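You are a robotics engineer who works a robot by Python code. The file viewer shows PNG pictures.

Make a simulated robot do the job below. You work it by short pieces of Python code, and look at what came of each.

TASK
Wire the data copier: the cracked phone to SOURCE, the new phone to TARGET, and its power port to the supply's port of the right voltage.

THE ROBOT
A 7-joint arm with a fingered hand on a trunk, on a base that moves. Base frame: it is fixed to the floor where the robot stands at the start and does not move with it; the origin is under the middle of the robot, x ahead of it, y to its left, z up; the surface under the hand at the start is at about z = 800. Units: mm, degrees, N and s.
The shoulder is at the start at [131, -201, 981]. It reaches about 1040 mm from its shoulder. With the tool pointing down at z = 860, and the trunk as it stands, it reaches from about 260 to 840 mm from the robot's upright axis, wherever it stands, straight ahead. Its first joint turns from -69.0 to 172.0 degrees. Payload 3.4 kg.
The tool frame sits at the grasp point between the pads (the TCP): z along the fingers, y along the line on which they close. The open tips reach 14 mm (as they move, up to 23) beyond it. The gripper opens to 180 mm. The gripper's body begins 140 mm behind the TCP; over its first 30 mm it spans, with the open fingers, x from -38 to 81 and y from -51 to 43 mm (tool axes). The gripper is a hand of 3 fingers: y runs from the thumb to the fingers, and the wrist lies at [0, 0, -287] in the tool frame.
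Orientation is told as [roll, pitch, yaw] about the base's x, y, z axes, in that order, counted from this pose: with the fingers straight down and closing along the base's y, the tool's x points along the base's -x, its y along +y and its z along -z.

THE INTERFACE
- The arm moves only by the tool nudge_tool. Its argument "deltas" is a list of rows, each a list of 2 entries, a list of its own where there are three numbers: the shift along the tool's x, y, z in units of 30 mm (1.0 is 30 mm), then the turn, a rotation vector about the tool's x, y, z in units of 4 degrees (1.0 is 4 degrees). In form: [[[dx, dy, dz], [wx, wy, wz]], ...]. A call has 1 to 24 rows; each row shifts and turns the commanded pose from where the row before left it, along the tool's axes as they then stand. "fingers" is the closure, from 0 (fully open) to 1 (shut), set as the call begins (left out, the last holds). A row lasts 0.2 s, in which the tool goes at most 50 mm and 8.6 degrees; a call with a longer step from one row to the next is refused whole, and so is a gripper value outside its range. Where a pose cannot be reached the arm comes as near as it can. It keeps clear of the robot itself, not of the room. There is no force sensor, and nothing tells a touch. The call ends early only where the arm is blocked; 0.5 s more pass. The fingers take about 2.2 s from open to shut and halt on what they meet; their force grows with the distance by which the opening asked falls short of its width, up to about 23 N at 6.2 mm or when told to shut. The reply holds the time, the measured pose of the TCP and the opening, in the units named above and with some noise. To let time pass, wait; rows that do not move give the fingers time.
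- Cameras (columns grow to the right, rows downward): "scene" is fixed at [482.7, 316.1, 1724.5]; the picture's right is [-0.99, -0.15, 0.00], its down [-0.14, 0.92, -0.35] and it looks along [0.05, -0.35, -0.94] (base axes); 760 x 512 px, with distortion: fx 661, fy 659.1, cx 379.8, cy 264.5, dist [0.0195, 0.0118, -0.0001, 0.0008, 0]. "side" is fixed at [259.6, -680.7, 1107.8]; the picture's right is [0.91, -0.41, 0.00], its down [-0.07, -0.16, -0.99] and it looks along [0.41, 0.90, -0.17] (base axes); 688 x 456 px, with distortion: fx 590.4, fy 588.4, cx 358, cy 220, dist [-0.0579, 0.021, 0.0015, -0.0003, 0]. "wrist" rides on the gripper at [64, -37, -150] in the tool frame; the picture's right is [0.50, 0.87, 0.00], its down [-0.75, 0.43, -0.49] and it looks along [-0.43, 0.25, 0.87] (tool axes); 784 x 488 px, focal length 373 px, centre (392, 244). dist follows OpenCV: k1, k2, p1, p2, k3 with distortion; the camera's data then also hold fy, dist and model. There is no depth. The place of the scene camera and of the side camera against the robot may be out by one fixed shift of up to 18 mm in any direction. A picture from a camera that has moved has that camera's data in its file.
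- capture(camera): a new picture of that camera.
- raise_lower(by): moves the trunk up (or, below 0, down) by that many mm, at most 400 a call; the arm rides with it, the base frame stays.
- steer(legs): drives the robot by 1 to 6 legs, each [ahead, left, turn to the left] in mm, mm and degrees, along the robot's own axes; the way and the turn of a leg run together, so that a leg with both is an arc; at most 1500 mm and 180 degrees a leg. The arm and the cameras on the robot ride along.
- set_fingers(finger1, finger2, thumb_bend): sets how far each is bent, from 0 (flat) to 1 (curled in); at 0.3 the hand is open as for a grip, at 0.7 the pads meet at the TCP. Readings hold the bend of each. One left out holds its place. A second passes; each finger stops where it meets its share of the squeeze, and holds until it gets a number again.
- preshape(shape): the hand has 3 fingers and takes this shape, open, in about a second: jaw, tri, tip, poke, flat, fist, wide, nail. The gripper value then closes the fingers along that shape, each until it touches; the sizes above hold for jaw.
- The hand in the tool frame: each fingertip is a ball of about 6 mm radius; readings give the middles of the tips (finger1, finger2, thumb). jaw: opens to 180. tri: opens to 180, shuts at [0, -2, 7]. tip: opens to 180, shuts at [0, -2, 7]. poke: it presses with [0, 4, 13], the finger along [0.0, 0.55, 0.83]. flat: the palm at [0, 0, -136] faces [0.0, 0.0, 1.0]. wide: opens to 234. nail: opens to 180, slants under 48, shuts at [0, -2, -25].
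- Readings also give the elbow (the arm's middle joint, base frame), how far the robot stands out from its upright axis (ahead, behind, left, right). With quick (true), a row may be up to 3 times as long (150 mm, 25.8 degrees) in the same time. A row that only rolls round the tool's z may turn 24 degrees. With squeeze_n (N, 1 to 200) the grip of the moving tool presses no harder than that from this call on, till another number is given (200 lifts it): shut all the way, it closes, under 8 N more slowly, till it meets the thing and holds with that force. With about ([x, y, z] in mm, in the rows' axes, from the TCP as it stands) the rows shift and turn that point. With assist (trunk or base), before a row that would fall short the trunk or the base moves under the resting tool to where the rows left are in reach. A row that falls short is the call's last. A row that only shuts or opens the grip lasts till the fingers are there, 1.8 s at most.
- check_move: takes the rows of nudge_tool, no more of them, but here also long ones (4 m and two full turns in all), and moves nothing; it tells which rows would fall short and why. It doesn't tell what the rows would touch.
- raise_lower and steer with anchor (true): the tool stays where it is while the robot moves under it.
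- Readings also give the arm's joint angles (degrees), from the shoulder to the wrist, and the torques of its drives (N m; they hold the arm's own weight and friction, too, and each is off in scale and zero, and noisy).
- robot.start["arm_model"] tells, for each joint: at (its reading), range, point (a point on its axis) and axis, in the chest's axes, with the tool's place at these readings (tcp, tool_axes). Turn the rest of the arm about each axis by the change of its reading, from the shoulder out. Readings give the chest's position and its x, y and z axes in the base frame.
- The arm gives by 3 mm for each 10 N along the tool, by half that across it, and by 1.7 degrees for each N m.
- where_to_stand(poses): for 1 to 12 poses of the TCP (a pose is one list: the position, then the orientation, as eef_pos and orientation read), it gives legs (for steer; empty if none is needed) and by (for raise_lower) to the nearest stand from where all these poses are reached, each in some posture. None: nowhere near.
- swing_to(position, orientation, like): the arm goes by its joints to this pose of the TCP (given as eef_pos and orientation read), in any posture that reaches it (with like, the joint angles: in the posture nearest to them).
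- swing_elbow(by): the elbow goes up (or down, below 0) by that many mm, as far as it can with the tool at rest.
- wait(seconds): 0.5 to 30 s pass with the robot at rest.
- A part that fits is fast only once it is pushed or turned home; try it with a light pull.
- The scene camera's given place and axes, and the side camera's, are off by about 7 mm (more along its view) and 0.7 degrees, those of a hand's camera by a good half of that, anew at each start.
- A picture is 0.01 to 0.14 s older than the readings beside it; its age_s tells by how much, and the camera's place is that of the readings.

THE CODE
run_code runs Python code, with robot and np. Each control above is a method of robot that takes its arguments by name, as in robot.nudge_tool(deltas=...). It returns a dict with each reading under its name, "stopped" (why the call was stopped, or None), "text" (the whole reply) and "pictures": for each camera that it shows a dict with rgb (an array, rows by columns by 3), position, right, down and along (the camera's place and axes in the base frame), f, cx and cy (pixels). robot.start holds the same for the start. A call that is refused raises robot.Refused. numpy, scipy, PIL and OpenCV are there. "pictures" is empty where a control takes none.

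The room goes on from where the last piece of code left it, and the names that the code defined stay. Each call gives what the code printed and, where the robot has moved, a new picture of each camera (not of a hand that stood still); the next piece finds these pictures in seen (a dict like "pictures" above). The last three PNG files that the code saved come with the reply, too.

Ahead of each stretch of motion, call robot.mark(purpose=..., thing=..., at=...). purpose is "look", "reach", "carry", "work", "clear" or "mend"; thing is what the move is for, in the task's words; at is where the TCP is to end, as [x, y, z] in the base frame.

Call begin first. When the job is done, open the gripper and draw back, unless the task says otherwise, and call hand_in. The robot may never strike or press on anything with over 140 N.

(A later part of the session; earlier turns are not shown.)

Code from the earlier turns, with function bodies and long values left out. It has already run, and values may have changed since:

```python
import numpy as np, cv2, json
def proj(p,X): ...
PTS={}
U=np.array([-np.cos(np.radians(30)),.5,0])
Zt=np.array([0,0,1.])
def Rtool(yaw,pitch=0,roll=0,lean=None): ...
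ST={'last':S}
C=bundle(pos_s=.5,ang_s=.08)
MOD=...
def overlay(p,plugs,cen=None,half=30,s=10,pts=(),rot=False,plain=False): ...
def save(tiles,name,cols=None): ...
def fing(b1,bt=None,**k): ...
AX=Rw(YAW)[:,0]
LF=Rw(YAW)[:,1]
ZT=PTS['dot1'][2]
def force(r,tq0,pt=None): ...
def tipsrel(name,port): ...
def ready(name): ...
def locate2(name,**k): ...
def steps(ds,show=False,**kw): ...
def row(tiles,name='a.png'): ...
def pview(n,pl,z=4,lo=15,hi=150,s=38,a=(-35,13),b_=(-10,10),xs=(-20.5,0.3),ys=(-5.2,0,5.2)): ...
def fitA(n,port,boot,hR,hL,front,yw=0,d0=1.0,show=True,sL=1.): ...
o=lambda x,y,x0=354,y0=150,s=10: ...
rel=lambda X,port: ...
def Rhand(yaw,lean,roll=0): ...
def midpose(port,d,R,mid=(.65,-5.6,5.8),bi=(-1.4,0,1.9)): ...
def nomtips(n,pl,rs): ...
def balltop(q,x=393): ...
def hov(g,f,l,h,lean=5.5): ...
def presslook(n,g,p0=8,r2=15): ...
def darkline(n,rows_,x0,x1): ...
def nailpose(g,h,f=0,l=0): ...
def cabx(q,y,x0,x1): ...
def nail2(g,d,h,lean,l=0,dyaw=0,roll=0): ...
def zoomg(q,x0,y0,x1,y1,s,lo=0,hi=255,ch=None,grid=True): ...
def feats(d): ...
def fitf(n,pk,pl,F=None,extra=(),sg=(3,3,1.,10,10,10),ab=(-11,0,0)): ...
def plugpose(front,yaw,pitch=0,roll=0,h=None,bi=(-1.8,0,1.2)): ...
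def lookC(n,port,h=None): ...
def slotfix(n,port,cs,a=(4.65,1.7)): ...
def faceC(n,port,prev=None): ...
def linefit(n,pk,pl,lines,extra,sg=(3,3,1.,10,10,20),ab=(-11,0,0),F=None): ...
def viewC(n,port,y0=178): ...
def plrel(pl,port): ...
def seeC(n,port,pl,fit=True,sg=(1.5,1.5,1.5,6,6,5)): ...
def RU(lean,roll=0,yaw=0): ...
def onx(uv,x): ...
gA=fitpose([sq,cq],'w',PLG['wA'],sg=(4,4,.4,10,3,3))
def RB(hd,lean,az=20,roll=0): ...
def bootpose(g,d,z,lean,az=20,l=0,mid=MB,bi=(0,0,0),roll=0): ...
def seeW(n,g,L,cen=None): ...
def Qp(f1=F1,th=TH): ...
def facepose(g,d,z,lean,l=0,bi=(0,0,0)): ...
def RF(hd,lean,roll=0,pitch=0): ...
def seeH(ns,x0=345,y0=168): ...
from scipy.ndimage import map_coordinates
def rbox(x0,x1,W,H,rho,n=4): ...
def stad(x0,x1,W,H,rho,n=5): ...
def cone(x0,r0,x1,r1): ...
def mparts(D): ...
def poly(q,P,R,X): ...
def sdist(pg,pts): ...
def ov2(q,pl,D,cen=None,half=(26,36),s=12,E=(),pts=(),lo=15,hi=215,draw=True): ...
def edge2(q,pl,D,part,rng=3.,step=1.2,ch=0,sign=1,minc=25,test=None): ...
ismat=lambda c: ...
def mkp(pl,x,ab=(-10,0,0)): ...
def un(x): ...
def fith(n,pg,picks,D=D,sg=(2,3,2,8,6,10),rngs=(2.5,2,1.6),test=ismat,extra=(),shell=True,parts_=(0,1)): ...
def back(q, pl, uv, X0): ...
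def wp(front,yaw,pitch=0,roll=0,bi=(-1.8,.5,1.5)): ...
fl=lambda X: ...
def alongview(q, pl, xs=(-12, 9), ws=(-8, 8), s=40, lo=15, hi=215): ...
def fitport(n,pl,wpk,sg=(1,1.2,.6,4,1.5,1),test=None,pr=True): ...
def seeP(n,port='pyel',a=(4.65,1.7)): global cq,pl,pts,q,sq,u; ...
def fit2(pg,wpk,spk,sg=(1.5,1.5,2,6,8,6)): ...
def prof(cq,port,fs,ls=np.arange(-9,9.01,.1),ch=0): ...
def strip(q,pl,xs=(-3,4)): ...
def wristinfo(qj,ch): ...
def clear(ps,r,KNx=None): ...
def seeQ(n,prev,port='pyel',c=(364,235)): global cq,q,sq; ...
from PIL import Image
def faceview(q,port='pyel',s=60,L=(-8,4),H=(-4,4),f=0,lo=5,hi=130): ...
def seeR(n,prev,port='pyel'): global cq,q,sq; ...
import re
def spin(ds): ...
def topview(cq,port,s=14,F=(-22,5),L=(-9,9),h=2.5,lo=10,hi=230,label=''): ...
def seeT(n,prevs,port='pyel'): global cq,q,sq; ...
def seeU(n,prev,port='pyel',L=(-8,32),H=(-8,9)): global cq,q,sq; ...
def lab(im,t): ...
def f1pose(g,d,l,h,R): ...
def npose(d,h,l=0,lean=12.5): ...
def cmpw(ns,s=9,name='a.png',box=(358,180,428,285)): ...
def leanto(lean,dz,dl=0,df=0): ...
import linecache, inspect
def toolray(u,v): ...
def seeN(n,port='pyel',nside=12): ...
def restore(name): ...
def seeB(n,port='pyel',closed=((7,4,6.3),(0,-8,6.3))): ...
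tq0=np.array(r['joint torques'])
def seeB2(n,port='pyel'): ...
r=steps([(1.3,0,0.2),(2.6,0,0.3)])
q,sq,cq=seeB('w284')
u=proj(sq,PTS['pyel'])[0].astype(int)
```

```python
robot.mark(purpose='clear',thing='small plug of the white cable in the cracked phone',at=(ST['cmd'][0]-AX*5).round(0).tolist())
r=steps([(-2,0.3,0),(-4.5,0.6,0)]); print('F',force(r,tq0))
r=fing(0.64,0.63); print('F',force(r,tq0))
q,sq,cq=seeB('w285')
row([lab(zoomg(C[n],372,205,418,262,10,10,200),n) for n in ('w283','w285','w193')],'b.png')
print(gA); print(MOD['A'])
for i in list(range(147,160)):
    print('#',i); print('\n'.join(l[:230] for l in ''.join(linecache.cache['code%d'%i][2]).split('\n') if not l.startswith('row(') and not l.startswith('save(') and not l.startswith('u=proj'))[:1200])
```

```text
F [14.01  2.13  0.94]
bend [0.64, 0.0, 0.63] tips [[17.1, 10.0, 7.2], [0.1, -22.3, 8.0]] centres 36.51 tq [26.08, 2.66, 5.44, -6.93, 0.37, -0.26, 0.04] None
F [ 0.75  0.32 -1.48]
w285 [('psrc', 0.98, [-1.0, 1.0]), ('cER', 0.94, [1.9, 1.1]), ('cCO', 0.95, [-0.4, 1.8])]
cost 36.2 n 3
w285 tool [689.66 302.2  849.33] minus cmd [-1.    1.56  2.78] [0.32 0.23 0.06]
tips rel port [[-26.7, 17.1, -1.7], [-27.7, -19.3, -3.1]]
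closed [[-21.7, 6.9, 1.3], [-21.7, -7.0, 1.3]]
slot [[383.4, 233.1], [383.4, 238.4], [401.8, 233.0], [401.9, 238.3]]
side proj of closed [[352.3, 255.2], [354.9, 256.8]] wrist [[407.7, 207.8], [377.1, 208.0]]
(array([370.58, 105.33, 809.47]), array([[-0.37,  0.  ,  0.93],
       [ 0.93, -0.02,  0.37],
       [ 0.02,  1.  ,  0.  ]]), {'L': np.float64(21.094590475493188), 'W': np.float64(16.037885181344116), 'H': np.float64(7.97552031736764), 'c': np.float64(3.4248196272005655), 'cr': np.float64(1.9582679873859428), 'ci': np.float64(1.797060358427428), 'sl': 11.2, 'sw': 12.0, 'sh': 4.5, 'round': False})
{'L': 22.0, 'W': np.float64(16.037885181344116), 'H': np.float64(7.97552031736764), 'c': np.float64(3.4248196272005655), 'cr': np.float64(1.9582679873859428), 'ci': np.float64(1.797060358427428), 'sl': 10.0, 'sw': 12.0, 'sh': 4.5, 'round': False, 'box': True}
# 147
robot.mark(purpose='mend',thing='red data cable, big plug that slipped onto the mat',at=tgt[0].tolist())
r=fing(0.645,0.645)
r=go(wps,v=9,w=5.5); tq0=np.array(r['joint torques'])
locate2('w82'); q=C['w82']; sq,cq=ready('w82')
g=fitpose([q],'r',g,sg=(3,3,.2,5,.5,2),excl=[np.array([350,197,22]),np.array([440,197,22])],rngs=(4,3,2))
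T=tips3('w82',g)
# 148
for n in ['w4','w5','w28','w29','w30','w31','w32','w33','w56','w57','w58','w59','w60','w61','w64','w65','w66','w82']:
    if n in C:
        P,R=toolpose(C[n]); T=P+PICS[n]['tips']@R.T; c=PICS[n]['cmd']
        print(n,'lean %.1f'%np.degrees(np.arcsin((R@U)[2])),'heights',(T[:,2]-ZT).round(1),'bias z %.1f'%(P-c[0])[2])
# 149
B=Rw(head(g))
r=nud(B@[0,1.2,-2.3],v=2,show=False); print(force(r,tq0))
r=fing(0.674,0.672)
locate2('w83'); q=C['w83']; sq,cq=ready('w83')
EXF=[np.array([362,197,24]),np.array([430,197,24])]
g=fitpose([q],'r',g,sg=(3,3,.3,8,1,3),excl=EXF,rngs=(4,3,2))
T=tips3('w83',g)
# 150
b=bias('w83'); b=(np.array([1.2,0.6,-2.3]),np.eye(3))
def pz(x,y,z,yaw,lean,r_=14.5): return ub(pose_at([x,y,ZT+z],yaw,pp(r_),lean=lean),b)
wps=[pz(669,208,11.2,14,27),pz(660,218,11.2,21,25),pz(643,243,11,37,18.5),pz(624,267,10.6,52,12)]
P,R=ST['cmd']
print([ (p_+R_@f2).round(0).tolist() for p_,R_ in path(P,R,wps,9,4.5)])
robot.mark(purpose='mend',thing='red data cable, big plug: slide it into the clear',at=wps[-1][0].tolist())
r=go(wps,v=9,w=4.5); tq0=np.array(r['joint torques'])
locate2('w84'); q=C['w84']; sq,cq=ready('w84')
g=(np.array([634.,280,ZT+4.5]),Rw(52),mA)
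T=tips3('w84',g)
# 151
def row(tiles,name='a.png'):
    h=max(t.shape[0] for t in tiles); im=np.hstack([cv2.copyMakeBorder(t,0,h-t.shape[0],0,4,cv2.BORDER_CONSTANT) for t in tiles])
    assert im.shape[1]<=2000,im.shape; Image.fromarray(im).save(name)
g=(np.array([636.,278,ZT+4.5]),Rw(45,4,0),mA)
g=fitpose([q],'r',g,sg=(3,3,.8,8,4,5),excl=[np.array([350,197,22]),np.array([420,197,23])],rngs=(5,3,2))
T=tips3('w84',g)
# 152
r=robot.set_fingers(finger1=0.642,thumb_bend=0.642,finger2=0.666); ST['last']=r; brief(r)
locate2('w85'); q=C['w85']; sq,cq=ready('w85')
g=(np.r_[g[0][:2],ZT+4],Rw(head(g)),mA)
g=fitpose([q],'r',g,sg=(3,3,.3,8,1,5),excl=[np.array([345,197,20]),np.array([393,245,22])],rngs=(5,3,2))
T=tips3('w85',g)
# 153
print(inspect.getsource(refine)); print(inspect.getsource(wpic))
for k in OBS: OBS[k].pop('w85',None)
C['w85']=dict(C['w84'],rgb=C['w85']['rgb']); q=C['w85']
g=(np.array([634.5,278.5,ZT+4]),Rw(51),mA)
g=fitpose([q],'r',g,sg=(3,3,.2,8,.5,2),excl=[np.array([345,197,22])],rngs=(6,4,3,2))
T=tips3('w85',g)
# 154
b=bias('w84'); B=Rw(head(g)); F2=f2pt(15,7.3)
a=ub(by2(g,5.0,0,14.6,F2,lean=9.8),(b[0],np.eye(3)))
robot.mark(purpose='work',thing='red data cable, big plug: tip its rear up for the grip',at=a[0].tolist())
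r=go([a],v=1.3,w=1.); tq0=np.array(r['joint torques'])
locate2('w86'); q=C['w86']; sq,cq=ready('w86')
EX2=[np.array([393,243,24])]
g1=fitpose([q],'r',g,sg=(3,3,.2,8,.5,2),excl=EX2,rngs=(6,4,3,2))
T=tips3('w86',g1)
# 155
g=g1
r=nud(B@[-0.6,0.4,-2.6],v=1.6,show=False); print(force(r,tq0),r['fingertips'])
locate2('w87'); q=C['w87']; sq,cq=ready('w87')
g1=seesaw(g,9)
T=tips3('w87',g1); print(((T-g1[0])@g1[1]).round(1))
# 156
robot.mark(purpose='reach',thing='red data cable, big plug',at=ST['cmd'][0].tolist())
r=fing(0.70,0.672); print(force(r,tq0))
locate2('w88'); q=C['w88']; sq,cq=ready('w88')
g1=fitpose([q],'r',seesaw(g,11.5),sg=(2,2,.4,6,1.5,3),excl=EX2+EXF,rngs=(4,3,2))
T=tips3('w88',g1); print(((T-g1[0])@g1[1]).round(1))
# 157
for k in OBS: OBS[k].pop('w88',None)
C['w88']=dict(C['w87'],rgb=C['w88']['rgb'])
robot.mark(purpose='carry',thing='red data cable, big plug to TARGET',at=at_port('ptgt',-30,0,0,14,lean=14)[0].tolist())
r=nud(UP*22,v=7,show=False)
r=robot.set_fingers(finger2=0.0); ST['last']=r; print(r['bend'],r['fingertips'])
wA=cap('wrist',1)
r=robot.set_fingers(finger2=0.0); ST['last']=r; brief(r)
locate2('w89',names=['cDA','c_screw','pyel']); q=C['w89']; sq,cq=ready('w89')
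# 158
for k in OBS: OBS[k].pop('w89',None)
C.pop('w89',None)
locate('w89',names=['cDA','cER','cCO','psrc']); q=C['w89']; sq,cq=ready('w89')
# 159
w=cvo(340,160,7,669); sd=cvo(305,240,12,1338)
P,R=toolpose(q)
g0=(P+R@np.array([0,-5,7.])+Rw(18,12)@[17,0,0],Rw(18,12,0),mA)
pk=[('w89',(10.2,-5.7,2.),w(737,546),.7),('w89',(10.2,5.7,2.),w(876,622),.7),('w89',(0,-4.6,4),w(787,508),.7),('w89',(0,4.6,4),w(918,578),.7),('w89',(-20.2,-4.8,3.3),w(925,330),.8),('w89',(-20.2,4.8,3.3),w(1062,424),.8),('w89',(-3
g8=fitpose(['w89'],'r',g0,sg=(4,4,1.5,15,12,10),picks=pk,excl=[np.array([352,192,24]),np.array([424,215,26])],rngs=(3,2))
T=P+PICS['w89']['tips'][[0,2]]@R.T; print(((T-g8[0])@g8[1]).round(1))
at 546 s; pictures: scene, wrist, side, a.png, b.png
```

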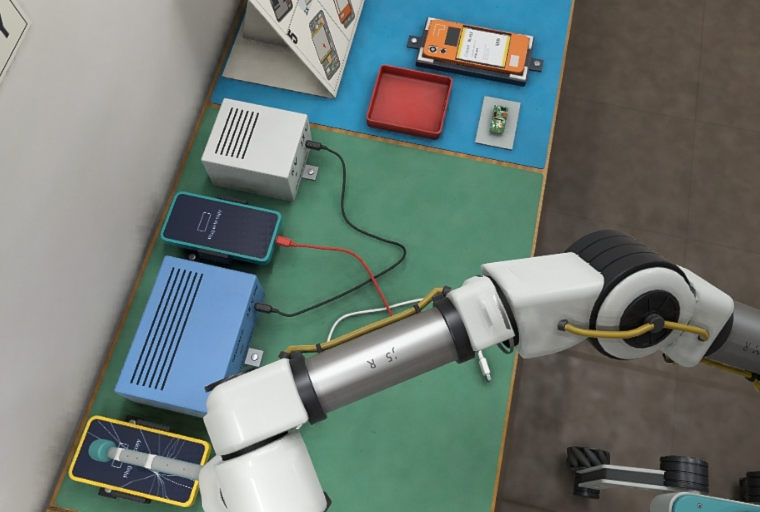

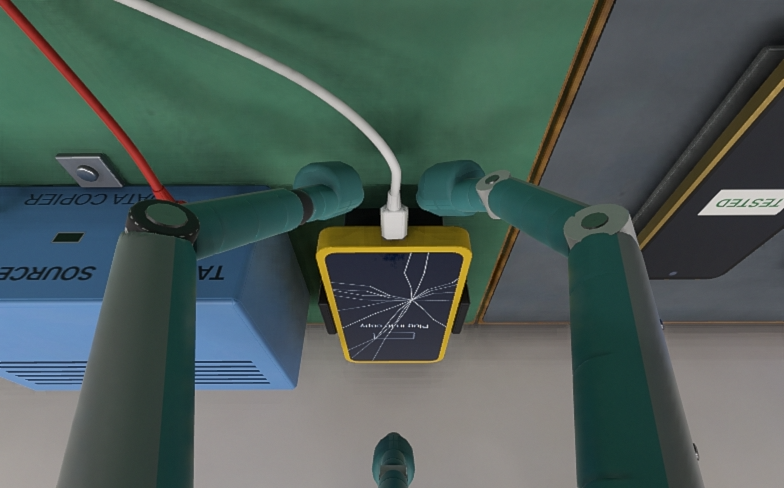

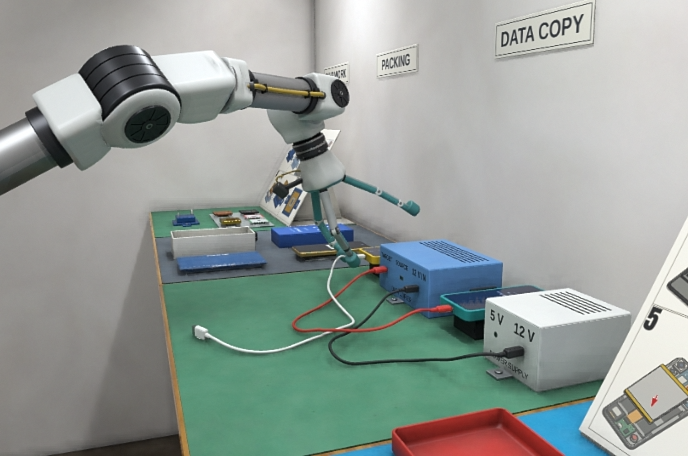

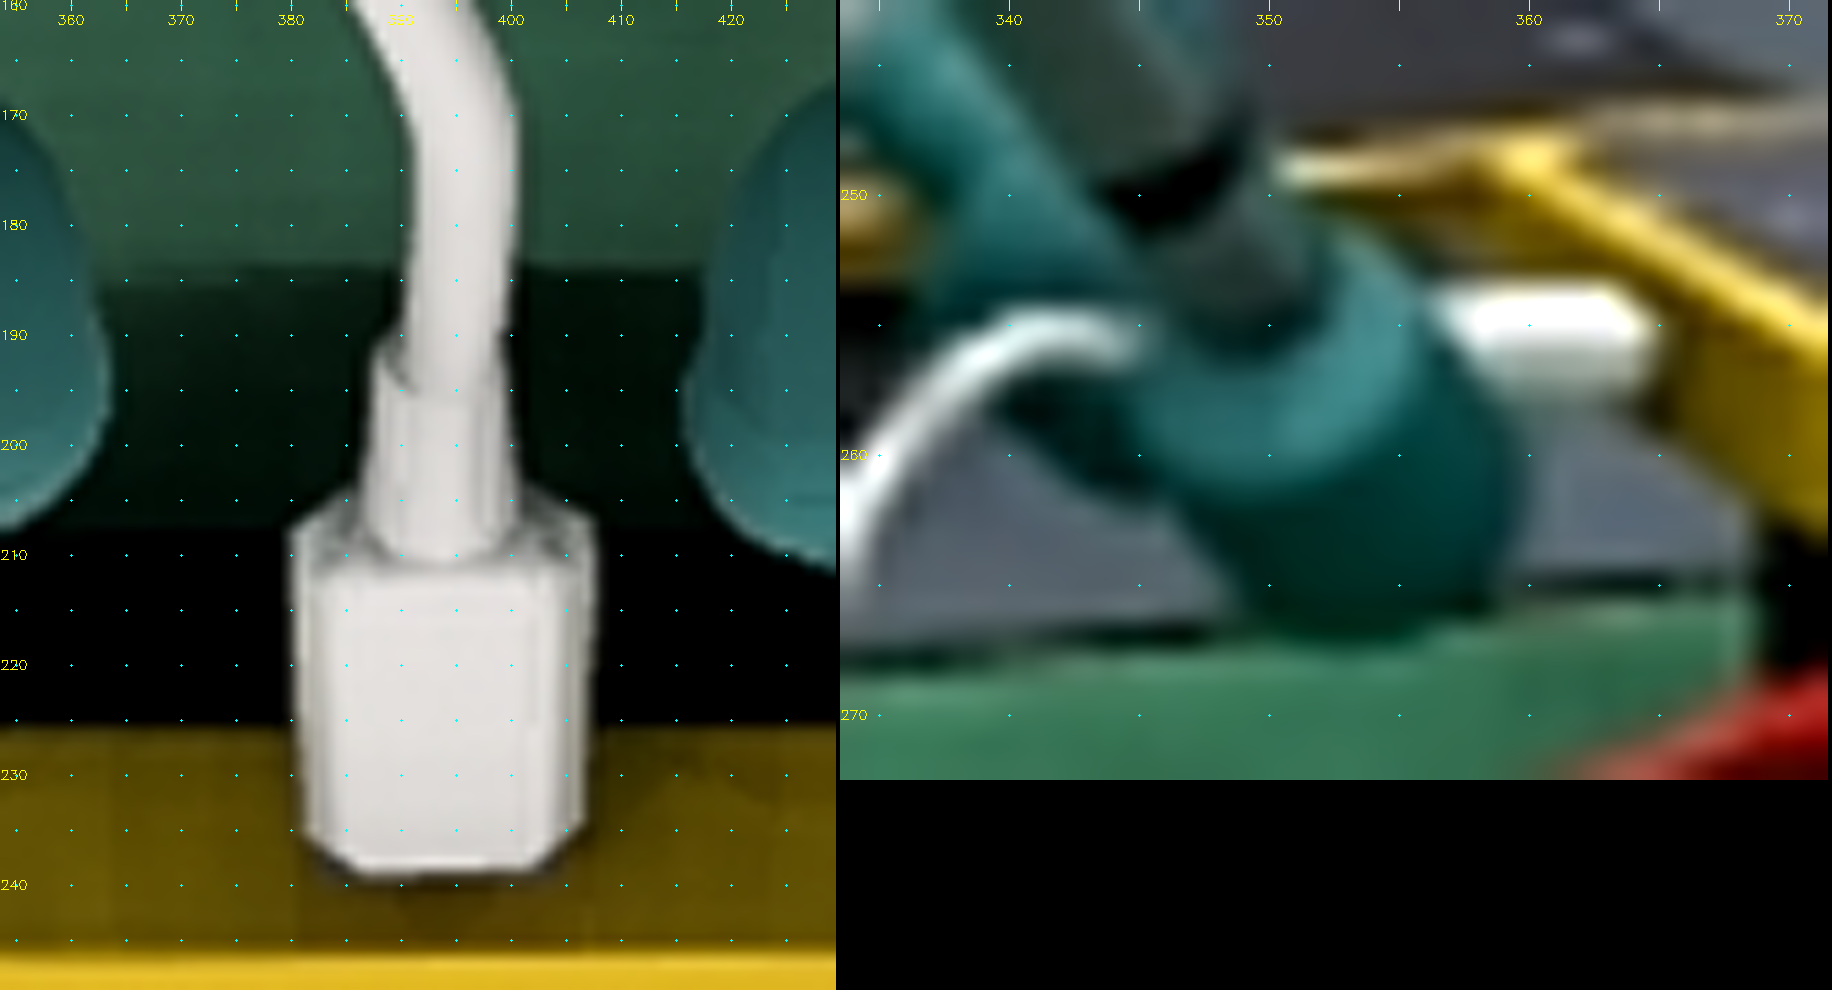

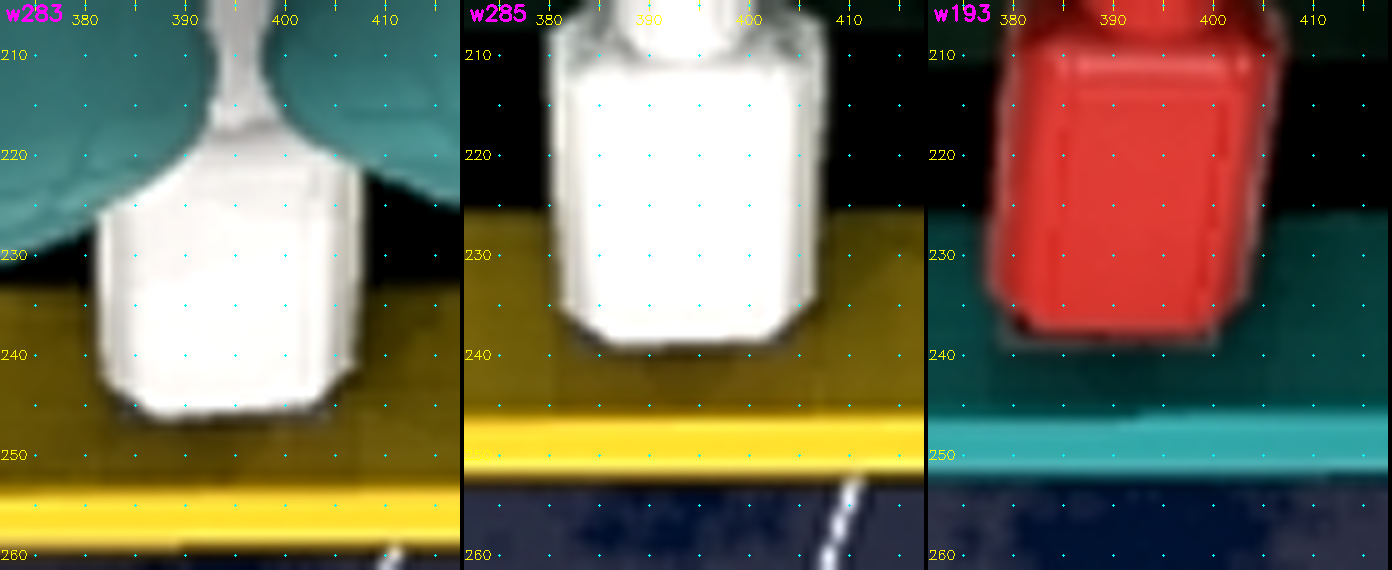

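```python
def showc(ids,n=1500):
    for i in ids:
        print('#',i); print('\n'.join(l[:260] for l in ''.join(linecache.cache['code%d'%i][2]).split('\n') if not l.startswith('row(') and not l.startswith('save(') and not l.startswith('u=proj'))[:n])
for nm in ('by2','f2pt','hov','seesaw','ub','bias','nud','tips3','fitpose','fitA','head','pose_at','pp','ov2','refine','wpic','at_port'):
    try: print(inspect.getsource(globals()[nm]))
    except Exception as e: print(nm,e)
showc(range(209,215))
```

```text
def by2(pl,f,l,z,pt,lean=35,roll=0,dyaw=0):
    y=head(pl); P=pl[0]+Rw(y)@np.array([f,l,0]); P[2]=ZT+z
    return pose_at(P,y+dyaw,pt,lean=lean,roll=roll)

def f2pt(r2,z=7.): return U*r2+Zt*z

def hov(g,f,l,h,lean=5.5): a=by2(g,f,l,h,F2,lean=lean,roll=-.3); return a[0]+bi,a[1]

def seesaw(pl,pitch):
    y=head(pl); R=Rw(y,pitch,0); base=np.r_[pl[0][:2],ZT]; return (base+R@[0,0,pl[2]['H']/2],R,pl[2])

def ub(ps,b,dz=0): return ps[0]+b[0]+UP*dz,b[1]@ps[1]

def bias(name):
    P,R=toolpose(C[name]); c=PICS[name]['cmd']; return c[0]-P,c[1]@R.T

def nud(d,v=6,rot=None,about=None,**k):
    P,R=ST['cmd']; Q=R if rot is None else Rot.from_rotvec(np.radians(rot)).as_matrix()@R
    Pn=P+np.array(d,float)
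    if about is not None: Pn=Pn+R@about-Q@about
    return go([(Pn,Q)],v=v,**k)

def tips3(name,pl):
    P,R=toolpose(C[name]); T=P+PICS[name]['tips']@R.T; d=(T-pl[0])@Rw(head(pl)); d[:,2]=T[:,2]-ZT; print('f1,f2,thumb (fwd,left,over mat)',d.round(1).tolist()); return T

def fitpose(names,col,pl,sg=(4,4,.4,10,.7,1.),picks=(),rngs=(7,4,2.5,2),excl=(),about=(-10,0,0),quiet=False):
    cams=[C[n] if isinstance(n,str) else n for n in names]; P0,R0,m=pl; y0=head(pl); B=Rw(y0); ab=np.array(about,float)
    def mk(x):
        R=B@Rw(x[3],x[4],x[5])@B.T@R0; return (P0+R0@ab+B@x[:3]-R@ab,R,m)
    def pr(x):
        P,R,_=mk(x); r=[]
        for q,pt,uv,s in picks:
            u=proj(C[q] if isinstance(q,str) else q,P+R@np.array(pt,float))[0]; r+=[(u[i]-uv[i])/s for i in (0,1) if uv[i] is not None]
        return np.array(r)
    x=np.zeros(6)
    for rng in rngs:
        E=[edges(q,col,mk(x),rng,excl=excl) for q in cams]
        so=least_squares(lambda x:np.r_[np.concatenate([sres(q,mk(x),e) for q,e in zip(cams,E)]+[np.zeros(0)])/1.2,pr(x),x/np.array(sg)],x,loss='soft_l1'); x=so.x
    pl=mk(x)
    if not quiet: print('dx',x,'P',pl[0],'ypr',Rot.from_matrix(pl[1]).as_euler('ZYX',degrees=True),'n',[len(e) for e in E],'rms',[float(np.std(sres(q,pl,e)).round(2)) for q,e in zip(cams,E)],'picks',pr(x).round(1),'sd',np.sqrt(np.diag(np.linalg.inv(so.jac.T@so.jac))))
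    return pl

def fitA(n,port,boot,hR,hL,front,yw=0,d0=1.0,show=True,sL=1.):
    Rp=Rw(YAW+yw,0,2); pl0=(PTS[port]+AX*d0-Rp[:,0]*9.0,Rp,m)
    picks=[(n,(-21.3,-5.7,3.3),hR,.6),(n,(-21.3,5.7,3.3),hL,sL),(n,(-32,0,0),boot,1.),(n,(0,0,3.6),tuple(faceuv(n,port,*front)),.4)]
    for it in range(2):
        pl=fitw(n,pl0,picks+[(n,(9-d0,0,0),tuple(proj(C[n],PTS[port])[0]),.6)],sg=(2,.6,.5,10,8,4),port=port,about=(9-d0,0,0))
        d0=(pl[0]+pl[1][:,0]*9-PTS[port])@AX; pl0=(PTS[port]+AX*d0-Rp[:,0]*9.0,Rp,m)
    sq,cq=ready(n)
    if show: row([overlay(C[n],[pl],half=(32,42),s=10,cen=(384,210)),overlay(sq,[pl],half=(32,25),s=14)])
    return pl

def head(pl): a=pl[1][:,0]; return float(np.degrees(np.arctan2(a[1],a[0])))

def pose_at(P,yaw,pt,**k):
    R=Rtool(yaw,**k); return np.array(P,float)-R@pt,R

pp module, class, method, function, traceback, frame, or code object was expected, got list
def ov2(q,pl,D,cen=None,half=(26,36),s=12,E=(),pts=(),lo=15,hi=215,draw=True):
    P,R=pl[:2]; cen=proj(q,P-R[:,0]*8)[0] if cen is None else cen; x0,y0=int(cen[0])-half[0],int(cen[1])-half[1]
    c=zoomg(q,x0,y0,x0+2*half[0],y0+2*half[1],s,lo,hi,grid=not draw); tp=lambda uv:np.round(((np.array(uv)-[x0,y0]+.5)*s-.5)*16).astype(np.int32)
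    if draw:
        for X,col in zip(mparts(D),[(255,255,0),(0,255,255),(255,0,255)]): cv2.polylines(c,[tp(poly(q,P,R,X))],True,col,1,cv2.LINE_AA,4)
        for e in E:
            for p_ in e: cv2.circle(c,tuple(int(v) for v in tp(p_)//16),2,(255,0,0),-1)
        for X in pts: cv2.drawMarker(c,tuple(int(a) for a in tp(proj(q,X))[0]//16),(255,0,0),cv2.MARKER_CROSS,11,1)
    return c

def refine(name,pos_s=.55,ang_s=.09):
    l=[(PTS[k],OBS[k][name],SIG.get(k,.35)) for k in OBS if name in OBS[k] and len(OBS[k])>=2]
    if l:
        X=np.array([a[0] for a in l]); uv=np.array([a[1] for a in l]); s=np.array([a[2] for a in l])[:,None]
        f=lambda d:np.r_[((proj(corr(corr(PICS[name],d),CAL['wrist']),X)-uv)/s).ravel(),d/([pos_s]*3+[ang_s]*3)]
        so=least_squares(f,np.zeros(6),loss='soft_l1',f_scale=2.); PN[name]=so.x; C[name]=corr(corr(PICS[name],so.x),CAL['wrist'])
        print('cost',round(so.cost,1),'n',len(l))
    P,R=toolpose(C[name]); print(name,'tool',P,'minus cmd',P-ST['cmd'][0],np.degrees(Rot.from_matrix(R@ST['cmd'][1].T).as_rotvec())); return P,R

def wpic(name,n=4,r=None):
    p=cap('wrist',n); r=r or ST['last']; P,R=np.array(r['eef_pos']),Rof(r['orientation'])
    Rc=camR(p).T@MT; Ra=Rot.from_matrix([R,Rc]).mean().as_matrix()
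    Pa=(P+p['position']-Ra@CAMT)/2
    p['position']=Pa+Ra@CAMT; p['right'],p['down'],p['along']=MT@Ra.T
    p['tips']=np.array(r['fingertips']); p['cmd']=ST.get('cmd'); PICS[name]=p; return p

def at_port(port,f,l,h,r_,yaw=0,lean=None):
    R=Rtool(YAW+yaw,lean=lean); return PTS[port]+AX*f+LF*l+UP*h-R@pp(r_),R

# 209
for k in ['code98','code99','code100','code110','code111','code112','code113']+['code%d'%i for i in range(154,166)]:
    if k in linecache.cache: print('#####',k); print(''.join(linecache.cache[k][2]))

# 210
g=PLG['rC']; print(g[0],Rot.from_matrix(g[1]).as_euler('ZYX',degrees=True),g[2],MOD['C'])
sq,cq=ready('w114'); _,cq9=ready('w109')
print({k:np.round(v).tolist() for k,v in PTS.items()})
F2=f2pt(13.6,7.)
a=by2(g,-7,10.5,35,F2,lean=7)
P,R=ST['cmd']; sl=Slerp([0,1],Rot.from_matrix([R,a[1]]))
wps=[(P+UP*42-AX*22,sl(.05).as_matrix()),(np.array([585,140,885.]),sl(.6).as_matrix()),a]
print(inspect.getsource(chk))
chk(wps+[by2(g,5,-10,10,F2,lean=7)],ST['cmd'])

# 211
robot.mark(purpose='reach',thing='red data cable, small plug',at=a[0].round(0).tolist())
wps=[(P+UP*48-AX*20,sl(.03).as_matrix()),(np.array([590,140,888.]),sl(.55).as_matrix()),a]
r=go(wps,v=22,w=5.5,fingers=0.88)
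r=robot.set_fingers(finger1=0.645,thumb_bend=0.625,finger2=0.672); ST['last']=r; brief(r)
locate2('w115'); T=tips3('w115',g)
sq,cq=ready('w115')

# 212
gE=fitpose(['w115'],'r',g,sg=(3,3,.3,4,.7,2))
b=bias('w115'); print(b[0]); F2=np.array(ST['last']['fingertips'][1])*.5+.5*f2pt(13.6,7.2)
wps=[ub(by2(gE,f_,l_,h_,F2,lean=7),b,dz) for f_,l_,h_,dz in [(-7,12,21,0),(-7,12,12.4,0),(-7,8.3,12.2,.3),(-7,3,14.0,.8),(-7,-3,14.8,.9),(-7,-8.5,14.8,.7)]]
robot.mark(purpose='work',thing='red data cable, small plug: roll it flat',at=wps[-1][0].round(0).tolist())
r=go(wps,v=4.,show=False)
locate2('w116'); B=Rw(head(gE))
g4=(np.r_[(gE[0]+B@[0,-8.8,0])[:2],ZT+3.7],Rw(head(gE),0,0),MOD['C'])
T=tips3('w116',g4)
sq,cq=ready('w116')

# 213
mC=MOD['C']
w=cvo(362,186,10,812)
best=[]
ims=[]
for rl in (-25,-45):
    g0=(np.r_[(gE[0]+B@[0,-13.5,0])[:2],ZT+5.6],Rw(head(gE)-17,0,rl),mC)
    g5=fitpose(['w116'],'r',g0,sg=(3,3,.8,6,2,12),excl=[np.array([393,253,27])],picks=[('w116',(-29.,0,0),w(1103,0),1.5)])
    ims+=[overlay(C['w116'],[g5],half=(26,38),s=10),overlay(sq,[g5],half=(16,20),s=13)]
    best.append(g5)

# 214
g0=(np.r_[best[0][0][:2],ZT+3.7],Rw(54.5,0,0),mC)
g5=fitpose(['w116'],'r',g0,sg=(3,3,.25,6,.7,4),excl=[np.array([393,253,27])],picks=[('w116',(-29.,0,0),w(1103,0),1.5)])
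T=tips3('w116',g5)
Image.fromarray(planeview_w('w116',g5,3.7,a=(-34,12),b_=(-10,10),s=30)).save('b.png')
at 546 s; pictures: none, as the robot has not moved
```

```python
sq,cq=ready('w278'); sq2,_=ready('w285')
row([overlay(cq,[gA],half=(24,30),s=14),overlay(sq,[gA],half=(24,20),s=12),overlay(sq2,[gA],half=(24,20),s=12,plain=True)])
# plan view of the mat
xs=np.arange(760,320,-.5); ys=np.arange(400,-120,-.5)
Pm=np.stack([xs[:,None]+0*ys,ys[None,:]+0*xs[:,None],np.full((len(xs),len(ys)),ZT+3)],-1)
uv=proj(cq,Pm.reshape(-1,3)); im=np.stack([map_coordinates(cq['rgb'][...,c].astype(float),[uv[:,1],uv[:,0]],order=1) for c in range(3)],1).reshape(len(xs),len(ys),3).astype(np.uint8).copy()
for x in range(350,760,50):
    for y in range(-100,400,50):
        cv2.circle(im,(int((400-y)*2),int((760-x)*2)),2,(255,255,0),-1)
    cv2.putText(im,str(x),(2,int((760-x)*2)),0,.45,(255,255,0),1)
for y in range(-100,400,50): cv2.putText(im,str(y),(int((400-y)*2),14),0,.45,(255,255,0),1)
Image.fromarray(im).save('b.png')
save([lab(zoomg(C[n],330,140,460,290,3.6,10,220,grid=False),n) for n in ['w84','w85','w86','w87','w88','w89','w90','w91'] if n in C],'c.png',4)
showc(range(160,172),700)
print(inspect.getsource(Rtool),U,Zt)
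```

```text
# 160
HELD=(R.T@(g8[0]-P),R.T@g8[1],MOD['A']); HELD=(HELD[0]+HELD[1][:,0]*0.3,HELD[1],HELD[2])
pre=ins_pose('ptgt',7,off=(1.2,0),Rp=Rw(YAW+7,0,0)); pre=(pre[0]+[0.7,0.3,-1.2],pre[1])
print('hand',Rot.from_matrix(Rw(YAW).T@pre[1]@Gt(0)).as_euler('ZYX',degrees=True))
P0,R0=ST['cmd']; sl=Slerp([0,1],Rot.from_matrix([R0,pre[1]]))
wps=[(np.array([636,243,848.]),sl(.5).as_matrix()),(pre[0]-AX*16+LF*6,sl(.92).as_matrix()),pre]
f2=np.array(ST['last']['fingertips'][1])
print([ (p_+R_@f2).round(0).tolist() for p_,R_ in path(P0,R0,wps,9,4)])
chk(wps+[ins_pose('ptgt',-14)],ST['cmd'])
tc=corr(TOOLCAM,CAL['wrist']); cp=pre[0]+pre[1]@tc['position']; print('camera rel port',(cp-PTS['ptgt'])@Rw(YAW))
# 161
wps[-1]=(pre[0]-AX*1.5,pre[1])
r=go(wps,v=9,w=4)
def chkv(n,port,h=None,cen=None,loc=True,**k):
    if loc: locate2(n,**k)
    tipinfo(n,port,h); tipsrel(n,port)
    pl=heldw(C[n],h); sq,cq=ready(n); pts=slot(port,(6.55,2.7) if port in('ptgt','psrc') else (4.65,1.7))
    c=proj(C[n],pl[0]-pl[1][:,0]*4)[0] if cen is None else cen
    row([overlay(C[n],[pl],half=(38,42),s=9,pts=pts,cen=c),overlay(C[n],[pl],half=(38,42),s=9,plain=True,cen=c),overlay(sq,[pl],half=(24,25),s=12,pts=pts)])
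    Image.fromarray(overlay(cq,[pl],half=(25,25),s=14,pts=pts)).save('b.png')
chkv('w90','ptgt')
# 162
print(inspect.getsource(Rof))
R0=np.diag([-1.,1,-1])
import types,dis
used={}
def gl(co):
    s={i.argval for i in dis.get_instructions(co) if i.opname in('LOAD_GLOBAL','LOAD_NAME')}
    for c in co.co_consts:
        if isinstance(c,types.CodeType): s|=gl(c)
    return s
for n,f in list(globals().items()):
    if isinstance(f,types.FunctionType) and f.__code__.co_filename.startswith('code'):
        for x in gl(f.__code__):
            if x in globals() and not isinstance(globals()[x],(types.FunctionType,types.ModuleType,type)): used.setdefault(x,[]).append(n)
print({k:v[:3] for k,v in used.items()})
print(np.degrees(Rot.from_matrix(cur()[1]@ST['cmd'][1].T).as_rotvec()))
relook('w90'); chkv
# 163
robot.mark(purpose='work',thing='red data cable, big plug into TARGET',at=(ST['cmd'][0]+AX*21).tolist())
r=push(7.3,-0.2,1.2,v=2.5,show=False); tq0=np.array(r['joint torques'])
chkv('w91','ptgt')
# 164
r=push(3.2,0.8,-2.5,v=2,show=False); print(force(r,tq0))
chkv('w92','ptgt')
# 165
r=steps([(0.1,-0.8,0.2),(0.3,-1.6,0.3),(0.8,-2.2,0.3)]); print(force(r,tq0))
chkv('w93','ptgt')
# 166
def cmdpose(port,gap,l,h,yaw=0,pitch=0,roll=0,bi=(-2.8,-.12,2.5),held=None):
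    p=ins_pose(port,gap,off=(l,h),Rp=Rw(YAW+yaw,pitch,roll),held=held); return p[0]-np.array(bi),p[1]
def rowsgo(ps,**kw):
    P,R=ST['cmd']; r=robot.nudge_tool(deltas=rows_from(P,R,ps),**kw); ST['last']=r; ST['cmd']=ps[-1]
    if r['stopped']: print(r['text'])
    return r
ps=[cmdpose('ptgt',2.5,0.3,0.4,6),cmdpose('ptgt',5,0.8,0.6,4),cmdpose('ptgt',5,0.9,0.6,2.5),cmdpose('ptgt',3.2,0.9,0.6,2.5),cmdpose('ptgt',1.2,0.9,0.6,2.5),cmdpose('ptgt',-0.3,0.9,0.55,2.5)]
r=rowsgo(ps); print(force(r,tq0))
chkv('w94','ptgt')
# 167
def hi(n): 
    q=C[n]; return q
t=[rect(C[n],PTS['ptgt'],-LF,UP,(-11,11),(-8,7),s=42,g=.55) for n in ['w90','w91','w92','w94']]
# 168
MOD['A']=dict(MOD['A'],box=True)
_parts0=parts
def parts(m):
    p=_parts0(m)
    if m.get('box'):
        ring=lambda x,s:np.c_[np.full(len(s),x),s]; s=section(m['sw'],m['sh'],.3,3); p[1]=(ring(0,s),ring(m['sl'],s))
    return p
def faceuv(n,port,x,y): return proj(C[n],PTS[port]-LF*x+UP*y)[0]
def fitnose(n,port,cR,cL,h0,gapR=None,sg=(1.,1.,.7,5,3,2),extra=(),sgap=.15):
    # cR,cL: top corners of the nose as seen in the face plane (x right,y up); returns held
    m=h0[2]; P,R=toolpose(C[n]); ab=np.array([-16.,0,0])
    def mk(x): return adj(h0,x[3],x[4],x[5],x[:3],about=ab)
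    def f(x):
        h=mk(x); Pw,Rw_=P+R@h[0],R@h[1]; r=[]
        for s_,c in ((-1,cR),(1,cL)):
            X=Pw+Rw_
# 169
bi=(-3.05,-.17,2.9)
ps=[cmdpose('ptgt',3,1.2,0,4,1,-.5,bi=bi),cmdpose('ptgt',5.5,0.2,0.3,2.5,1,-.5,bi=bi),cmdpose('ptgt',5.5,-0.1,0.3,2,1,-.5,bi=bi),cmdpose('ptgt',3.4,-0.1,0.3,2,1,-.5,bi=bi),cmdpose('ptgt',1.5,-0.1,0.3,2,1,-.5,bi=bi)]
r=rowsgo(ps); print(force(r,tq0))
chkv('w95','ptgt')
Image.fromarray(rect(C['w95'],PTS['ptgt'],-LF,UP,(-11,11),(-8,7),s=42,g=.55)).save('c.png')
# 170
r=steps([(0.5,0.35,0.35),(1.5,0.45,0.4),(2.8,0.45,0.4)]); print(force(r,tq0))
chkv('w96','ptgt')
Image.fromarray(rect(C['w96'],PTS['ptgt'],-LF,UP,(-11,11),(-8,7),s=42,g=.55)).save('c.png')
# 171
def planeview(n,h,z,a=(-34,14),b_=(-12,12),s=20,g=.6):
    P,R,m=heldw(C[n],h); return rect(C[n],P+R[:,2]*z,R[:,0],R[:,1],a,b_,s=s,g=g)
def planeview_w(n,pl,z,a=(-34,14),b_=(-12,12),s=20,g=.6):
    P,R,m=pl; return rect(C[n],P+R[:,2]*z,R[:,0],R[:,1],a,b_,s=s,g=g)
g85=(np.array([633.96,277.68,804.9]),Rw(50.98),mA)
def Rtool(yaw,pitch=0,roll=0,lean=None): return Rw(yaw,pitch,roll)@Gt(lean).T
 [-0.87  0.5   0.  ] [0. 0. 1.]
at 546 s; pictures: a.png, b.png, c.png
```

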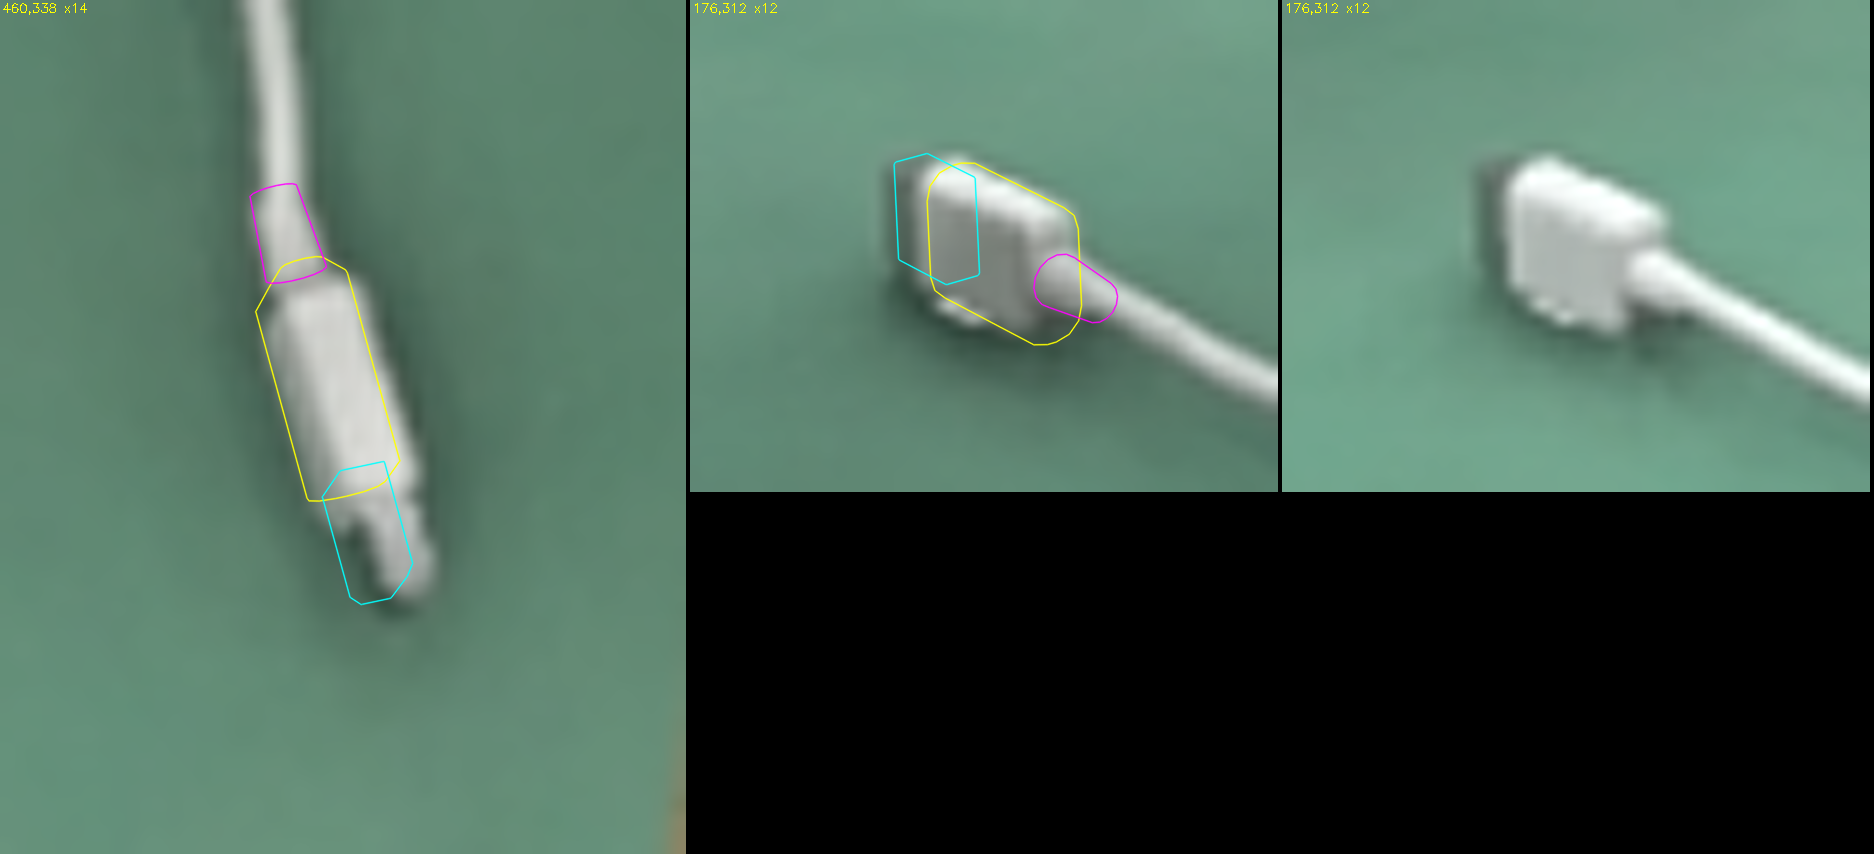

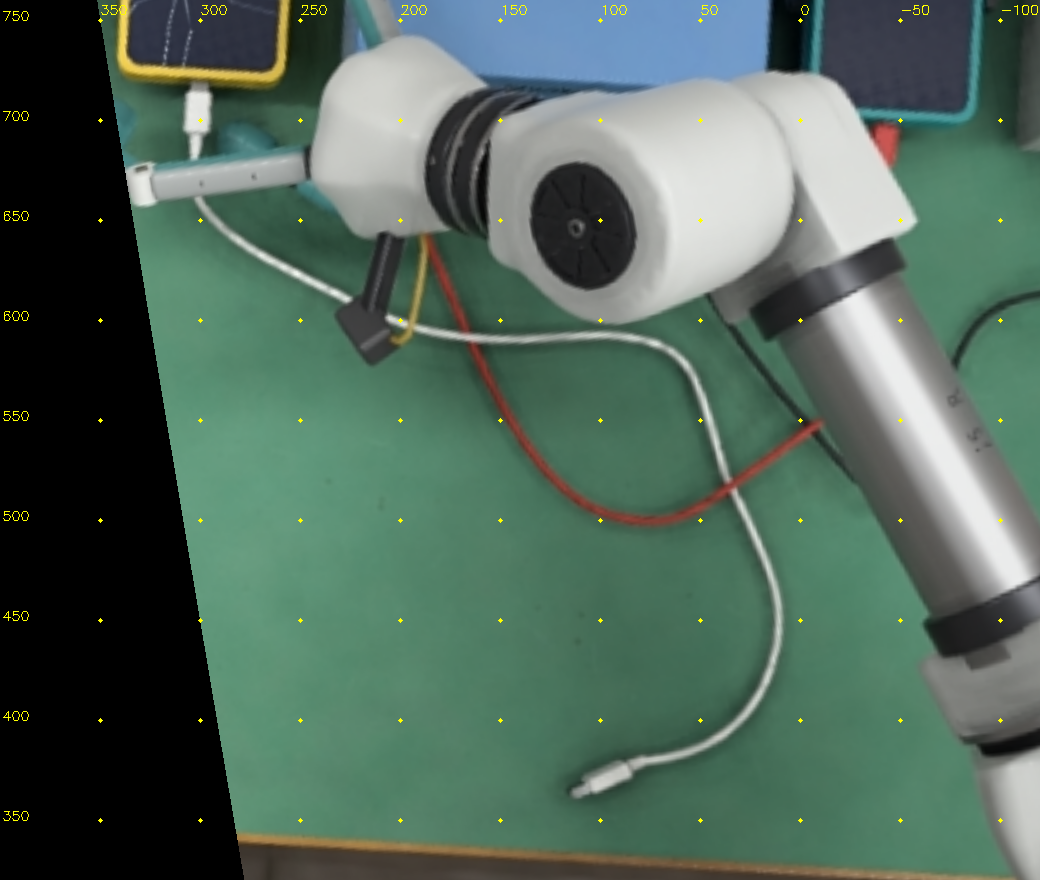

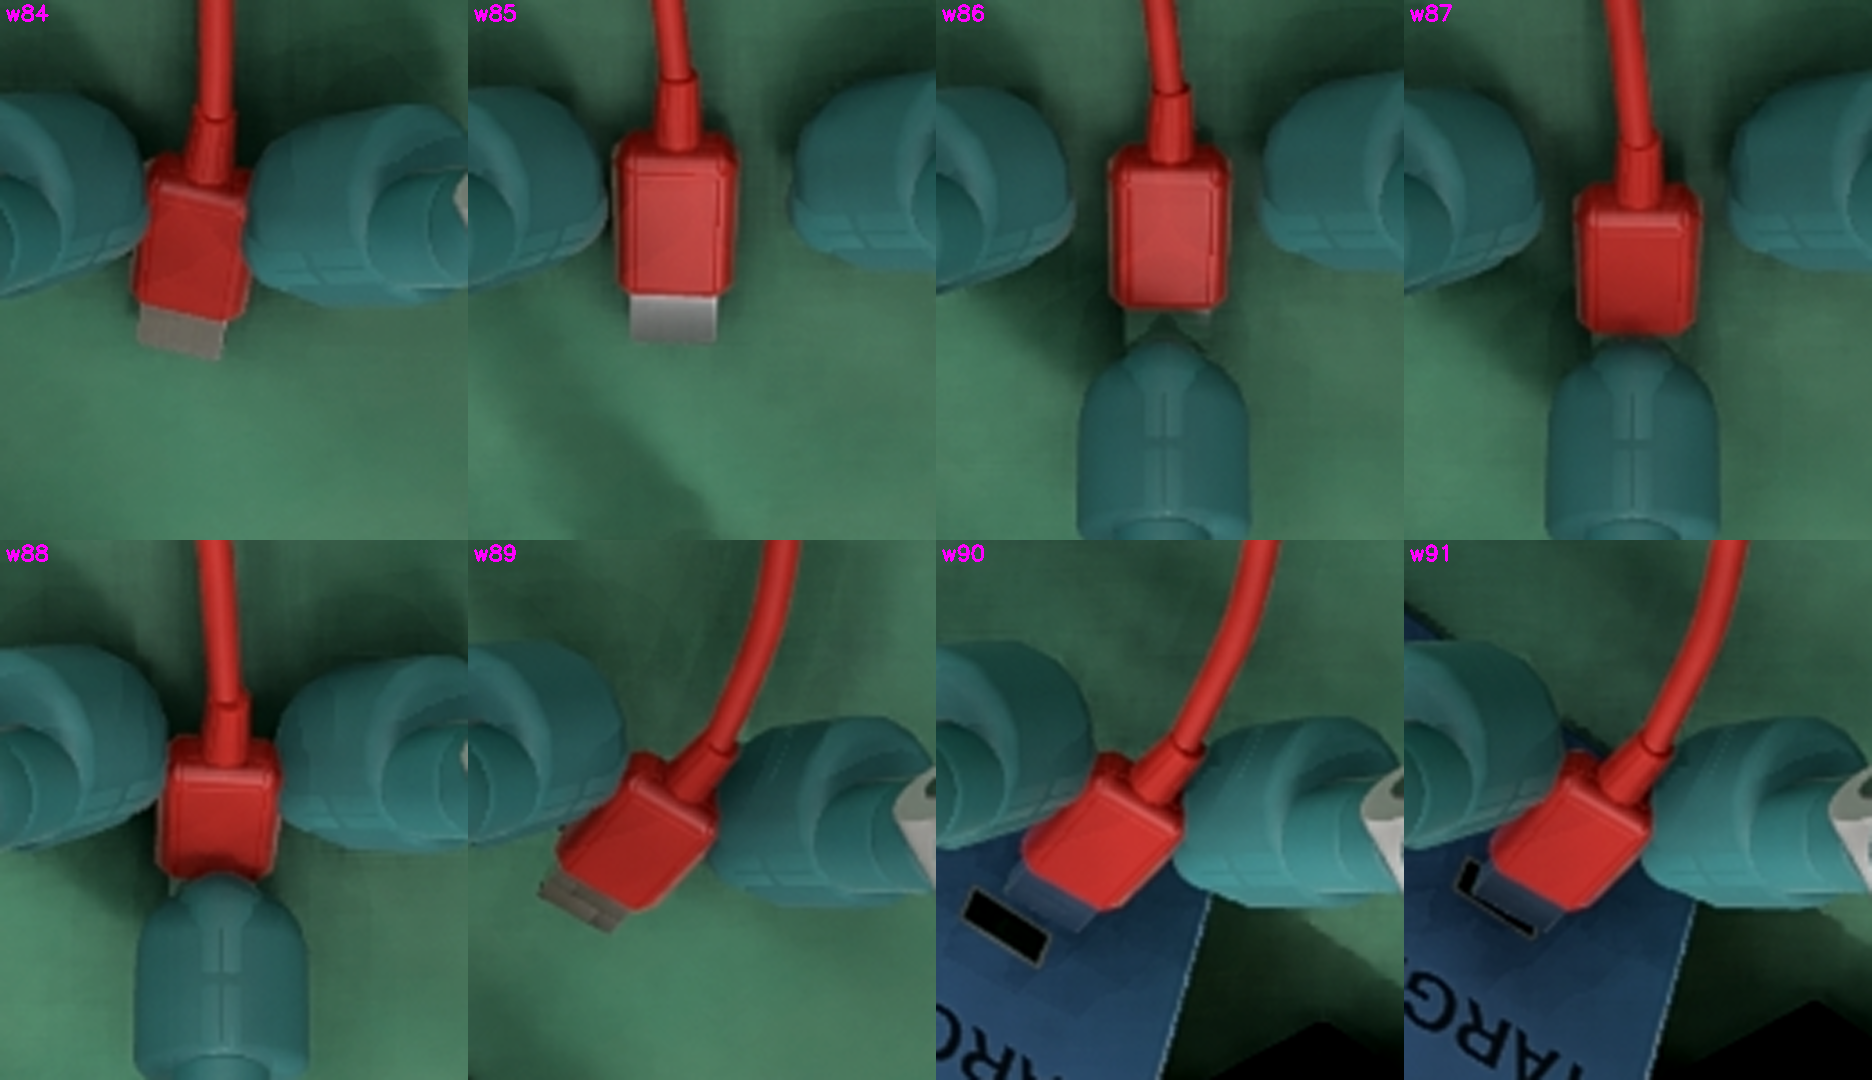

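```python
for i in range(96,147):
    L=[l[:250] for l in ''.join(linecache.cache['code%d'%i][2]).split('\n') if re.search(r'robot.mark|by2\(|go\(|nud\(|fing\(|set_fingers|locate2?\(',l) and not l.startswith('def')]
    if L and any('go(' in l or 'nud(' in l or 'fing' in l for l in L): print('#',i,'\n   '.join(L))
save([lab(zoomg(C[n],320,130,470,330,2.6,10,220,grid=False),n) for n in ['w%d'%i for i in range(54,84)] if n in C][:20],'c.png',5)
```

```text
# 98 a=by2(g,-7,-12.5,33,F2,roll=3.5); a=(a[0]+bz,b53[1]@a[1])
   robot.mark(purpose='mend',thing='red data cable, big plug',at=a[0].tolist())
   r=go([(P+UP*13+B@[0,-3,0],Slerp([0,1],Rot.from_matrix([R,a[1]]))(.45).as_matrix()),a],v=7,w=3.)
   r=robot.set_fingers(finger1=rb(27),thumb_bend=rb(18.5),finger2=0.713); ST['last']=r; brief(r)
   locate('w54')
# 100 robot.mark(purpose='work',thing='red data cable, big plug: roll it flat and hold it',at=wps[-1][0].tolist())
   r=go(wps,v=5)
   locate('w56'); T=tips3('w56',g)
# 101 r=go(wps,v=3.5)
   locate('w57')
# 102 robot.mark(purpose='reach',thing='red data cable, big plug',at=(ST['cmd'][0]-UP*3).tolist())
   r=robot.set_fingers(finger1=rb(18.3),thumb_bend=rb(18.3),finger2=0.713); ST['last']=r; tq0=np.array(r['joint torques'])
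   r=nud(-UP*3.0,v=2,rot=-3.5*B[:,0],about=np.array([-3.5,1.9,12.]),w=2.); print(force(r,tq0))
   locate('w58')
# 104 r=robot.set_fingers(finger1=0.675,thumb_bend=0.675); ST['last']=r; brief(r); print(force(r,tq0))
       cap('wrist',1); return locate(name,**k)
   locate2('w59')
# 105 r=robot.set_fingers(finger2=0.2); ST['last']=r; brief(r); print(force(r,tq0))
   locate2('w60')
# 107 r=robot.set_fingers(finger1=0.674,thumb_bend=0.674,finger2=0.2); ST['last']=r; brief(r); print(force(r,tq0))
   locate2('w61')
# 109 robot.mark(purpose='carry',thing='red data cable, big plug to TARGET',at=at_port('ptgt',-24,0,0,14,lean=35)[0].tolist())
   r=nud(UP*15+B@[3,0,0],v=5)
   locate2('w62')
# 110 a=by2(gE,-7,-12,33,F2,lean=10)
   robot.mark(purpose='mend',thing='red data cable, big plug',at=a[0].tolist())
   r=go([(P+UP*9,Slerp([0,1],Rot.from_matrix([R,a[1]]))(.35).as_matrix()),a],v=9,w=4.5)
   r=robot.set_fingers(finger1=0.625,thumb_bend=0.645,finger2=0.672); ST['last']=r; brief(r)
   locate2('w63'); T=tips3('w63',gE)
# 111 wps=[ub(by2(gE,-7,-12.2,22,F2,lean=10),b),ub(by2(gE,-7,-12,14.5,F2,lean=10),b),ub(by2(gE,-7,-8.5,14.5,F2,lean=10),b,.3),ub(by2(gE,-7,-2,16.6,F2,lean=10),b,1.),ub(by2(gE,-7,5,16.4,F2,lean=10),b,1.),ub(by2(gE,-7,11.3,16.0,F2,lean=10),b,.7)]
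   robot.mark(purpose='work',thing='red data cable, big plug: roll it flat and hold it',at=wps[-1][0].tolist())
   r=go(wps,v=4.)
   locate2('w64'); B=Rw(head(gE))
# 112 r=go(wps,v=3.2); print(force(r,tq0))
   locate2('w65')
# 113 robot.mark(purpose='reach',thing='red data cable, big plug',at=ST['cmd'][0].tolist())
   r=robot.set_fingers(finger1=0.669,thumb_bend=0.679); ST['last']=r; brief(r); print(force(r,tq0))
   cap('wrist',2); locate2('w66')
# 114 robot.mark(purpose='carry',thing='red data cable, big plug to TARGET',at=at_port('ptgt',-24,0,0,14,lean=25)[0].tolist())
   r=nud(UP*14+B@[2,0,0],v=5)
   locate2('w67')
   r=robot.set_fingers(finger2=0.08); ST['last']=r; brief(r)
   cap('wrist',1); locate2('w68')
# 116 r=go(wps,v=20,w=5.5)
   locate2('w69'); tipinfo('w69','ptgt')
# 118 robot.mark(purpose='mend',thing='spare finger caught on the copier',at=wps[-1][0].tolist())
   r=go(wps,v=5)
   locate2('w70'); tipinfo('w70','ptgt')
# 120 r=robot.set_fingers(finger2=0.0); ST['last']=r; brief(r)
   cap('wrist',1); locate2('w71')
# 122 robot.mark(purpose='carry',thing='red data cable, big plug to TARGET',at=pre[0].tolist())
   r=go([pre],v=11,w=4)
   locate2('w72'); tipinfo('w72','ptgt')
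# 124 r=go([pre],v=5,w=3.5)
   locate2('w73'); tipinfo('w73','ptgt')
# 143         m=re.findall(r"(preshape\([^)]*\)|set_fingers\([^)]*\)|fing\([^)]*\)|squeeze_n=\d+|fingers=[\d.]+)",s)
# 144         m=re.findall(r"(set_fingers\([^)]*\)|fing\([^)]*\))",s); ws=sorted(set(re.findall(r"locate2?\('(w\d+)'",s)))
at 546 s; pictures: none, as the robot has not moved
```

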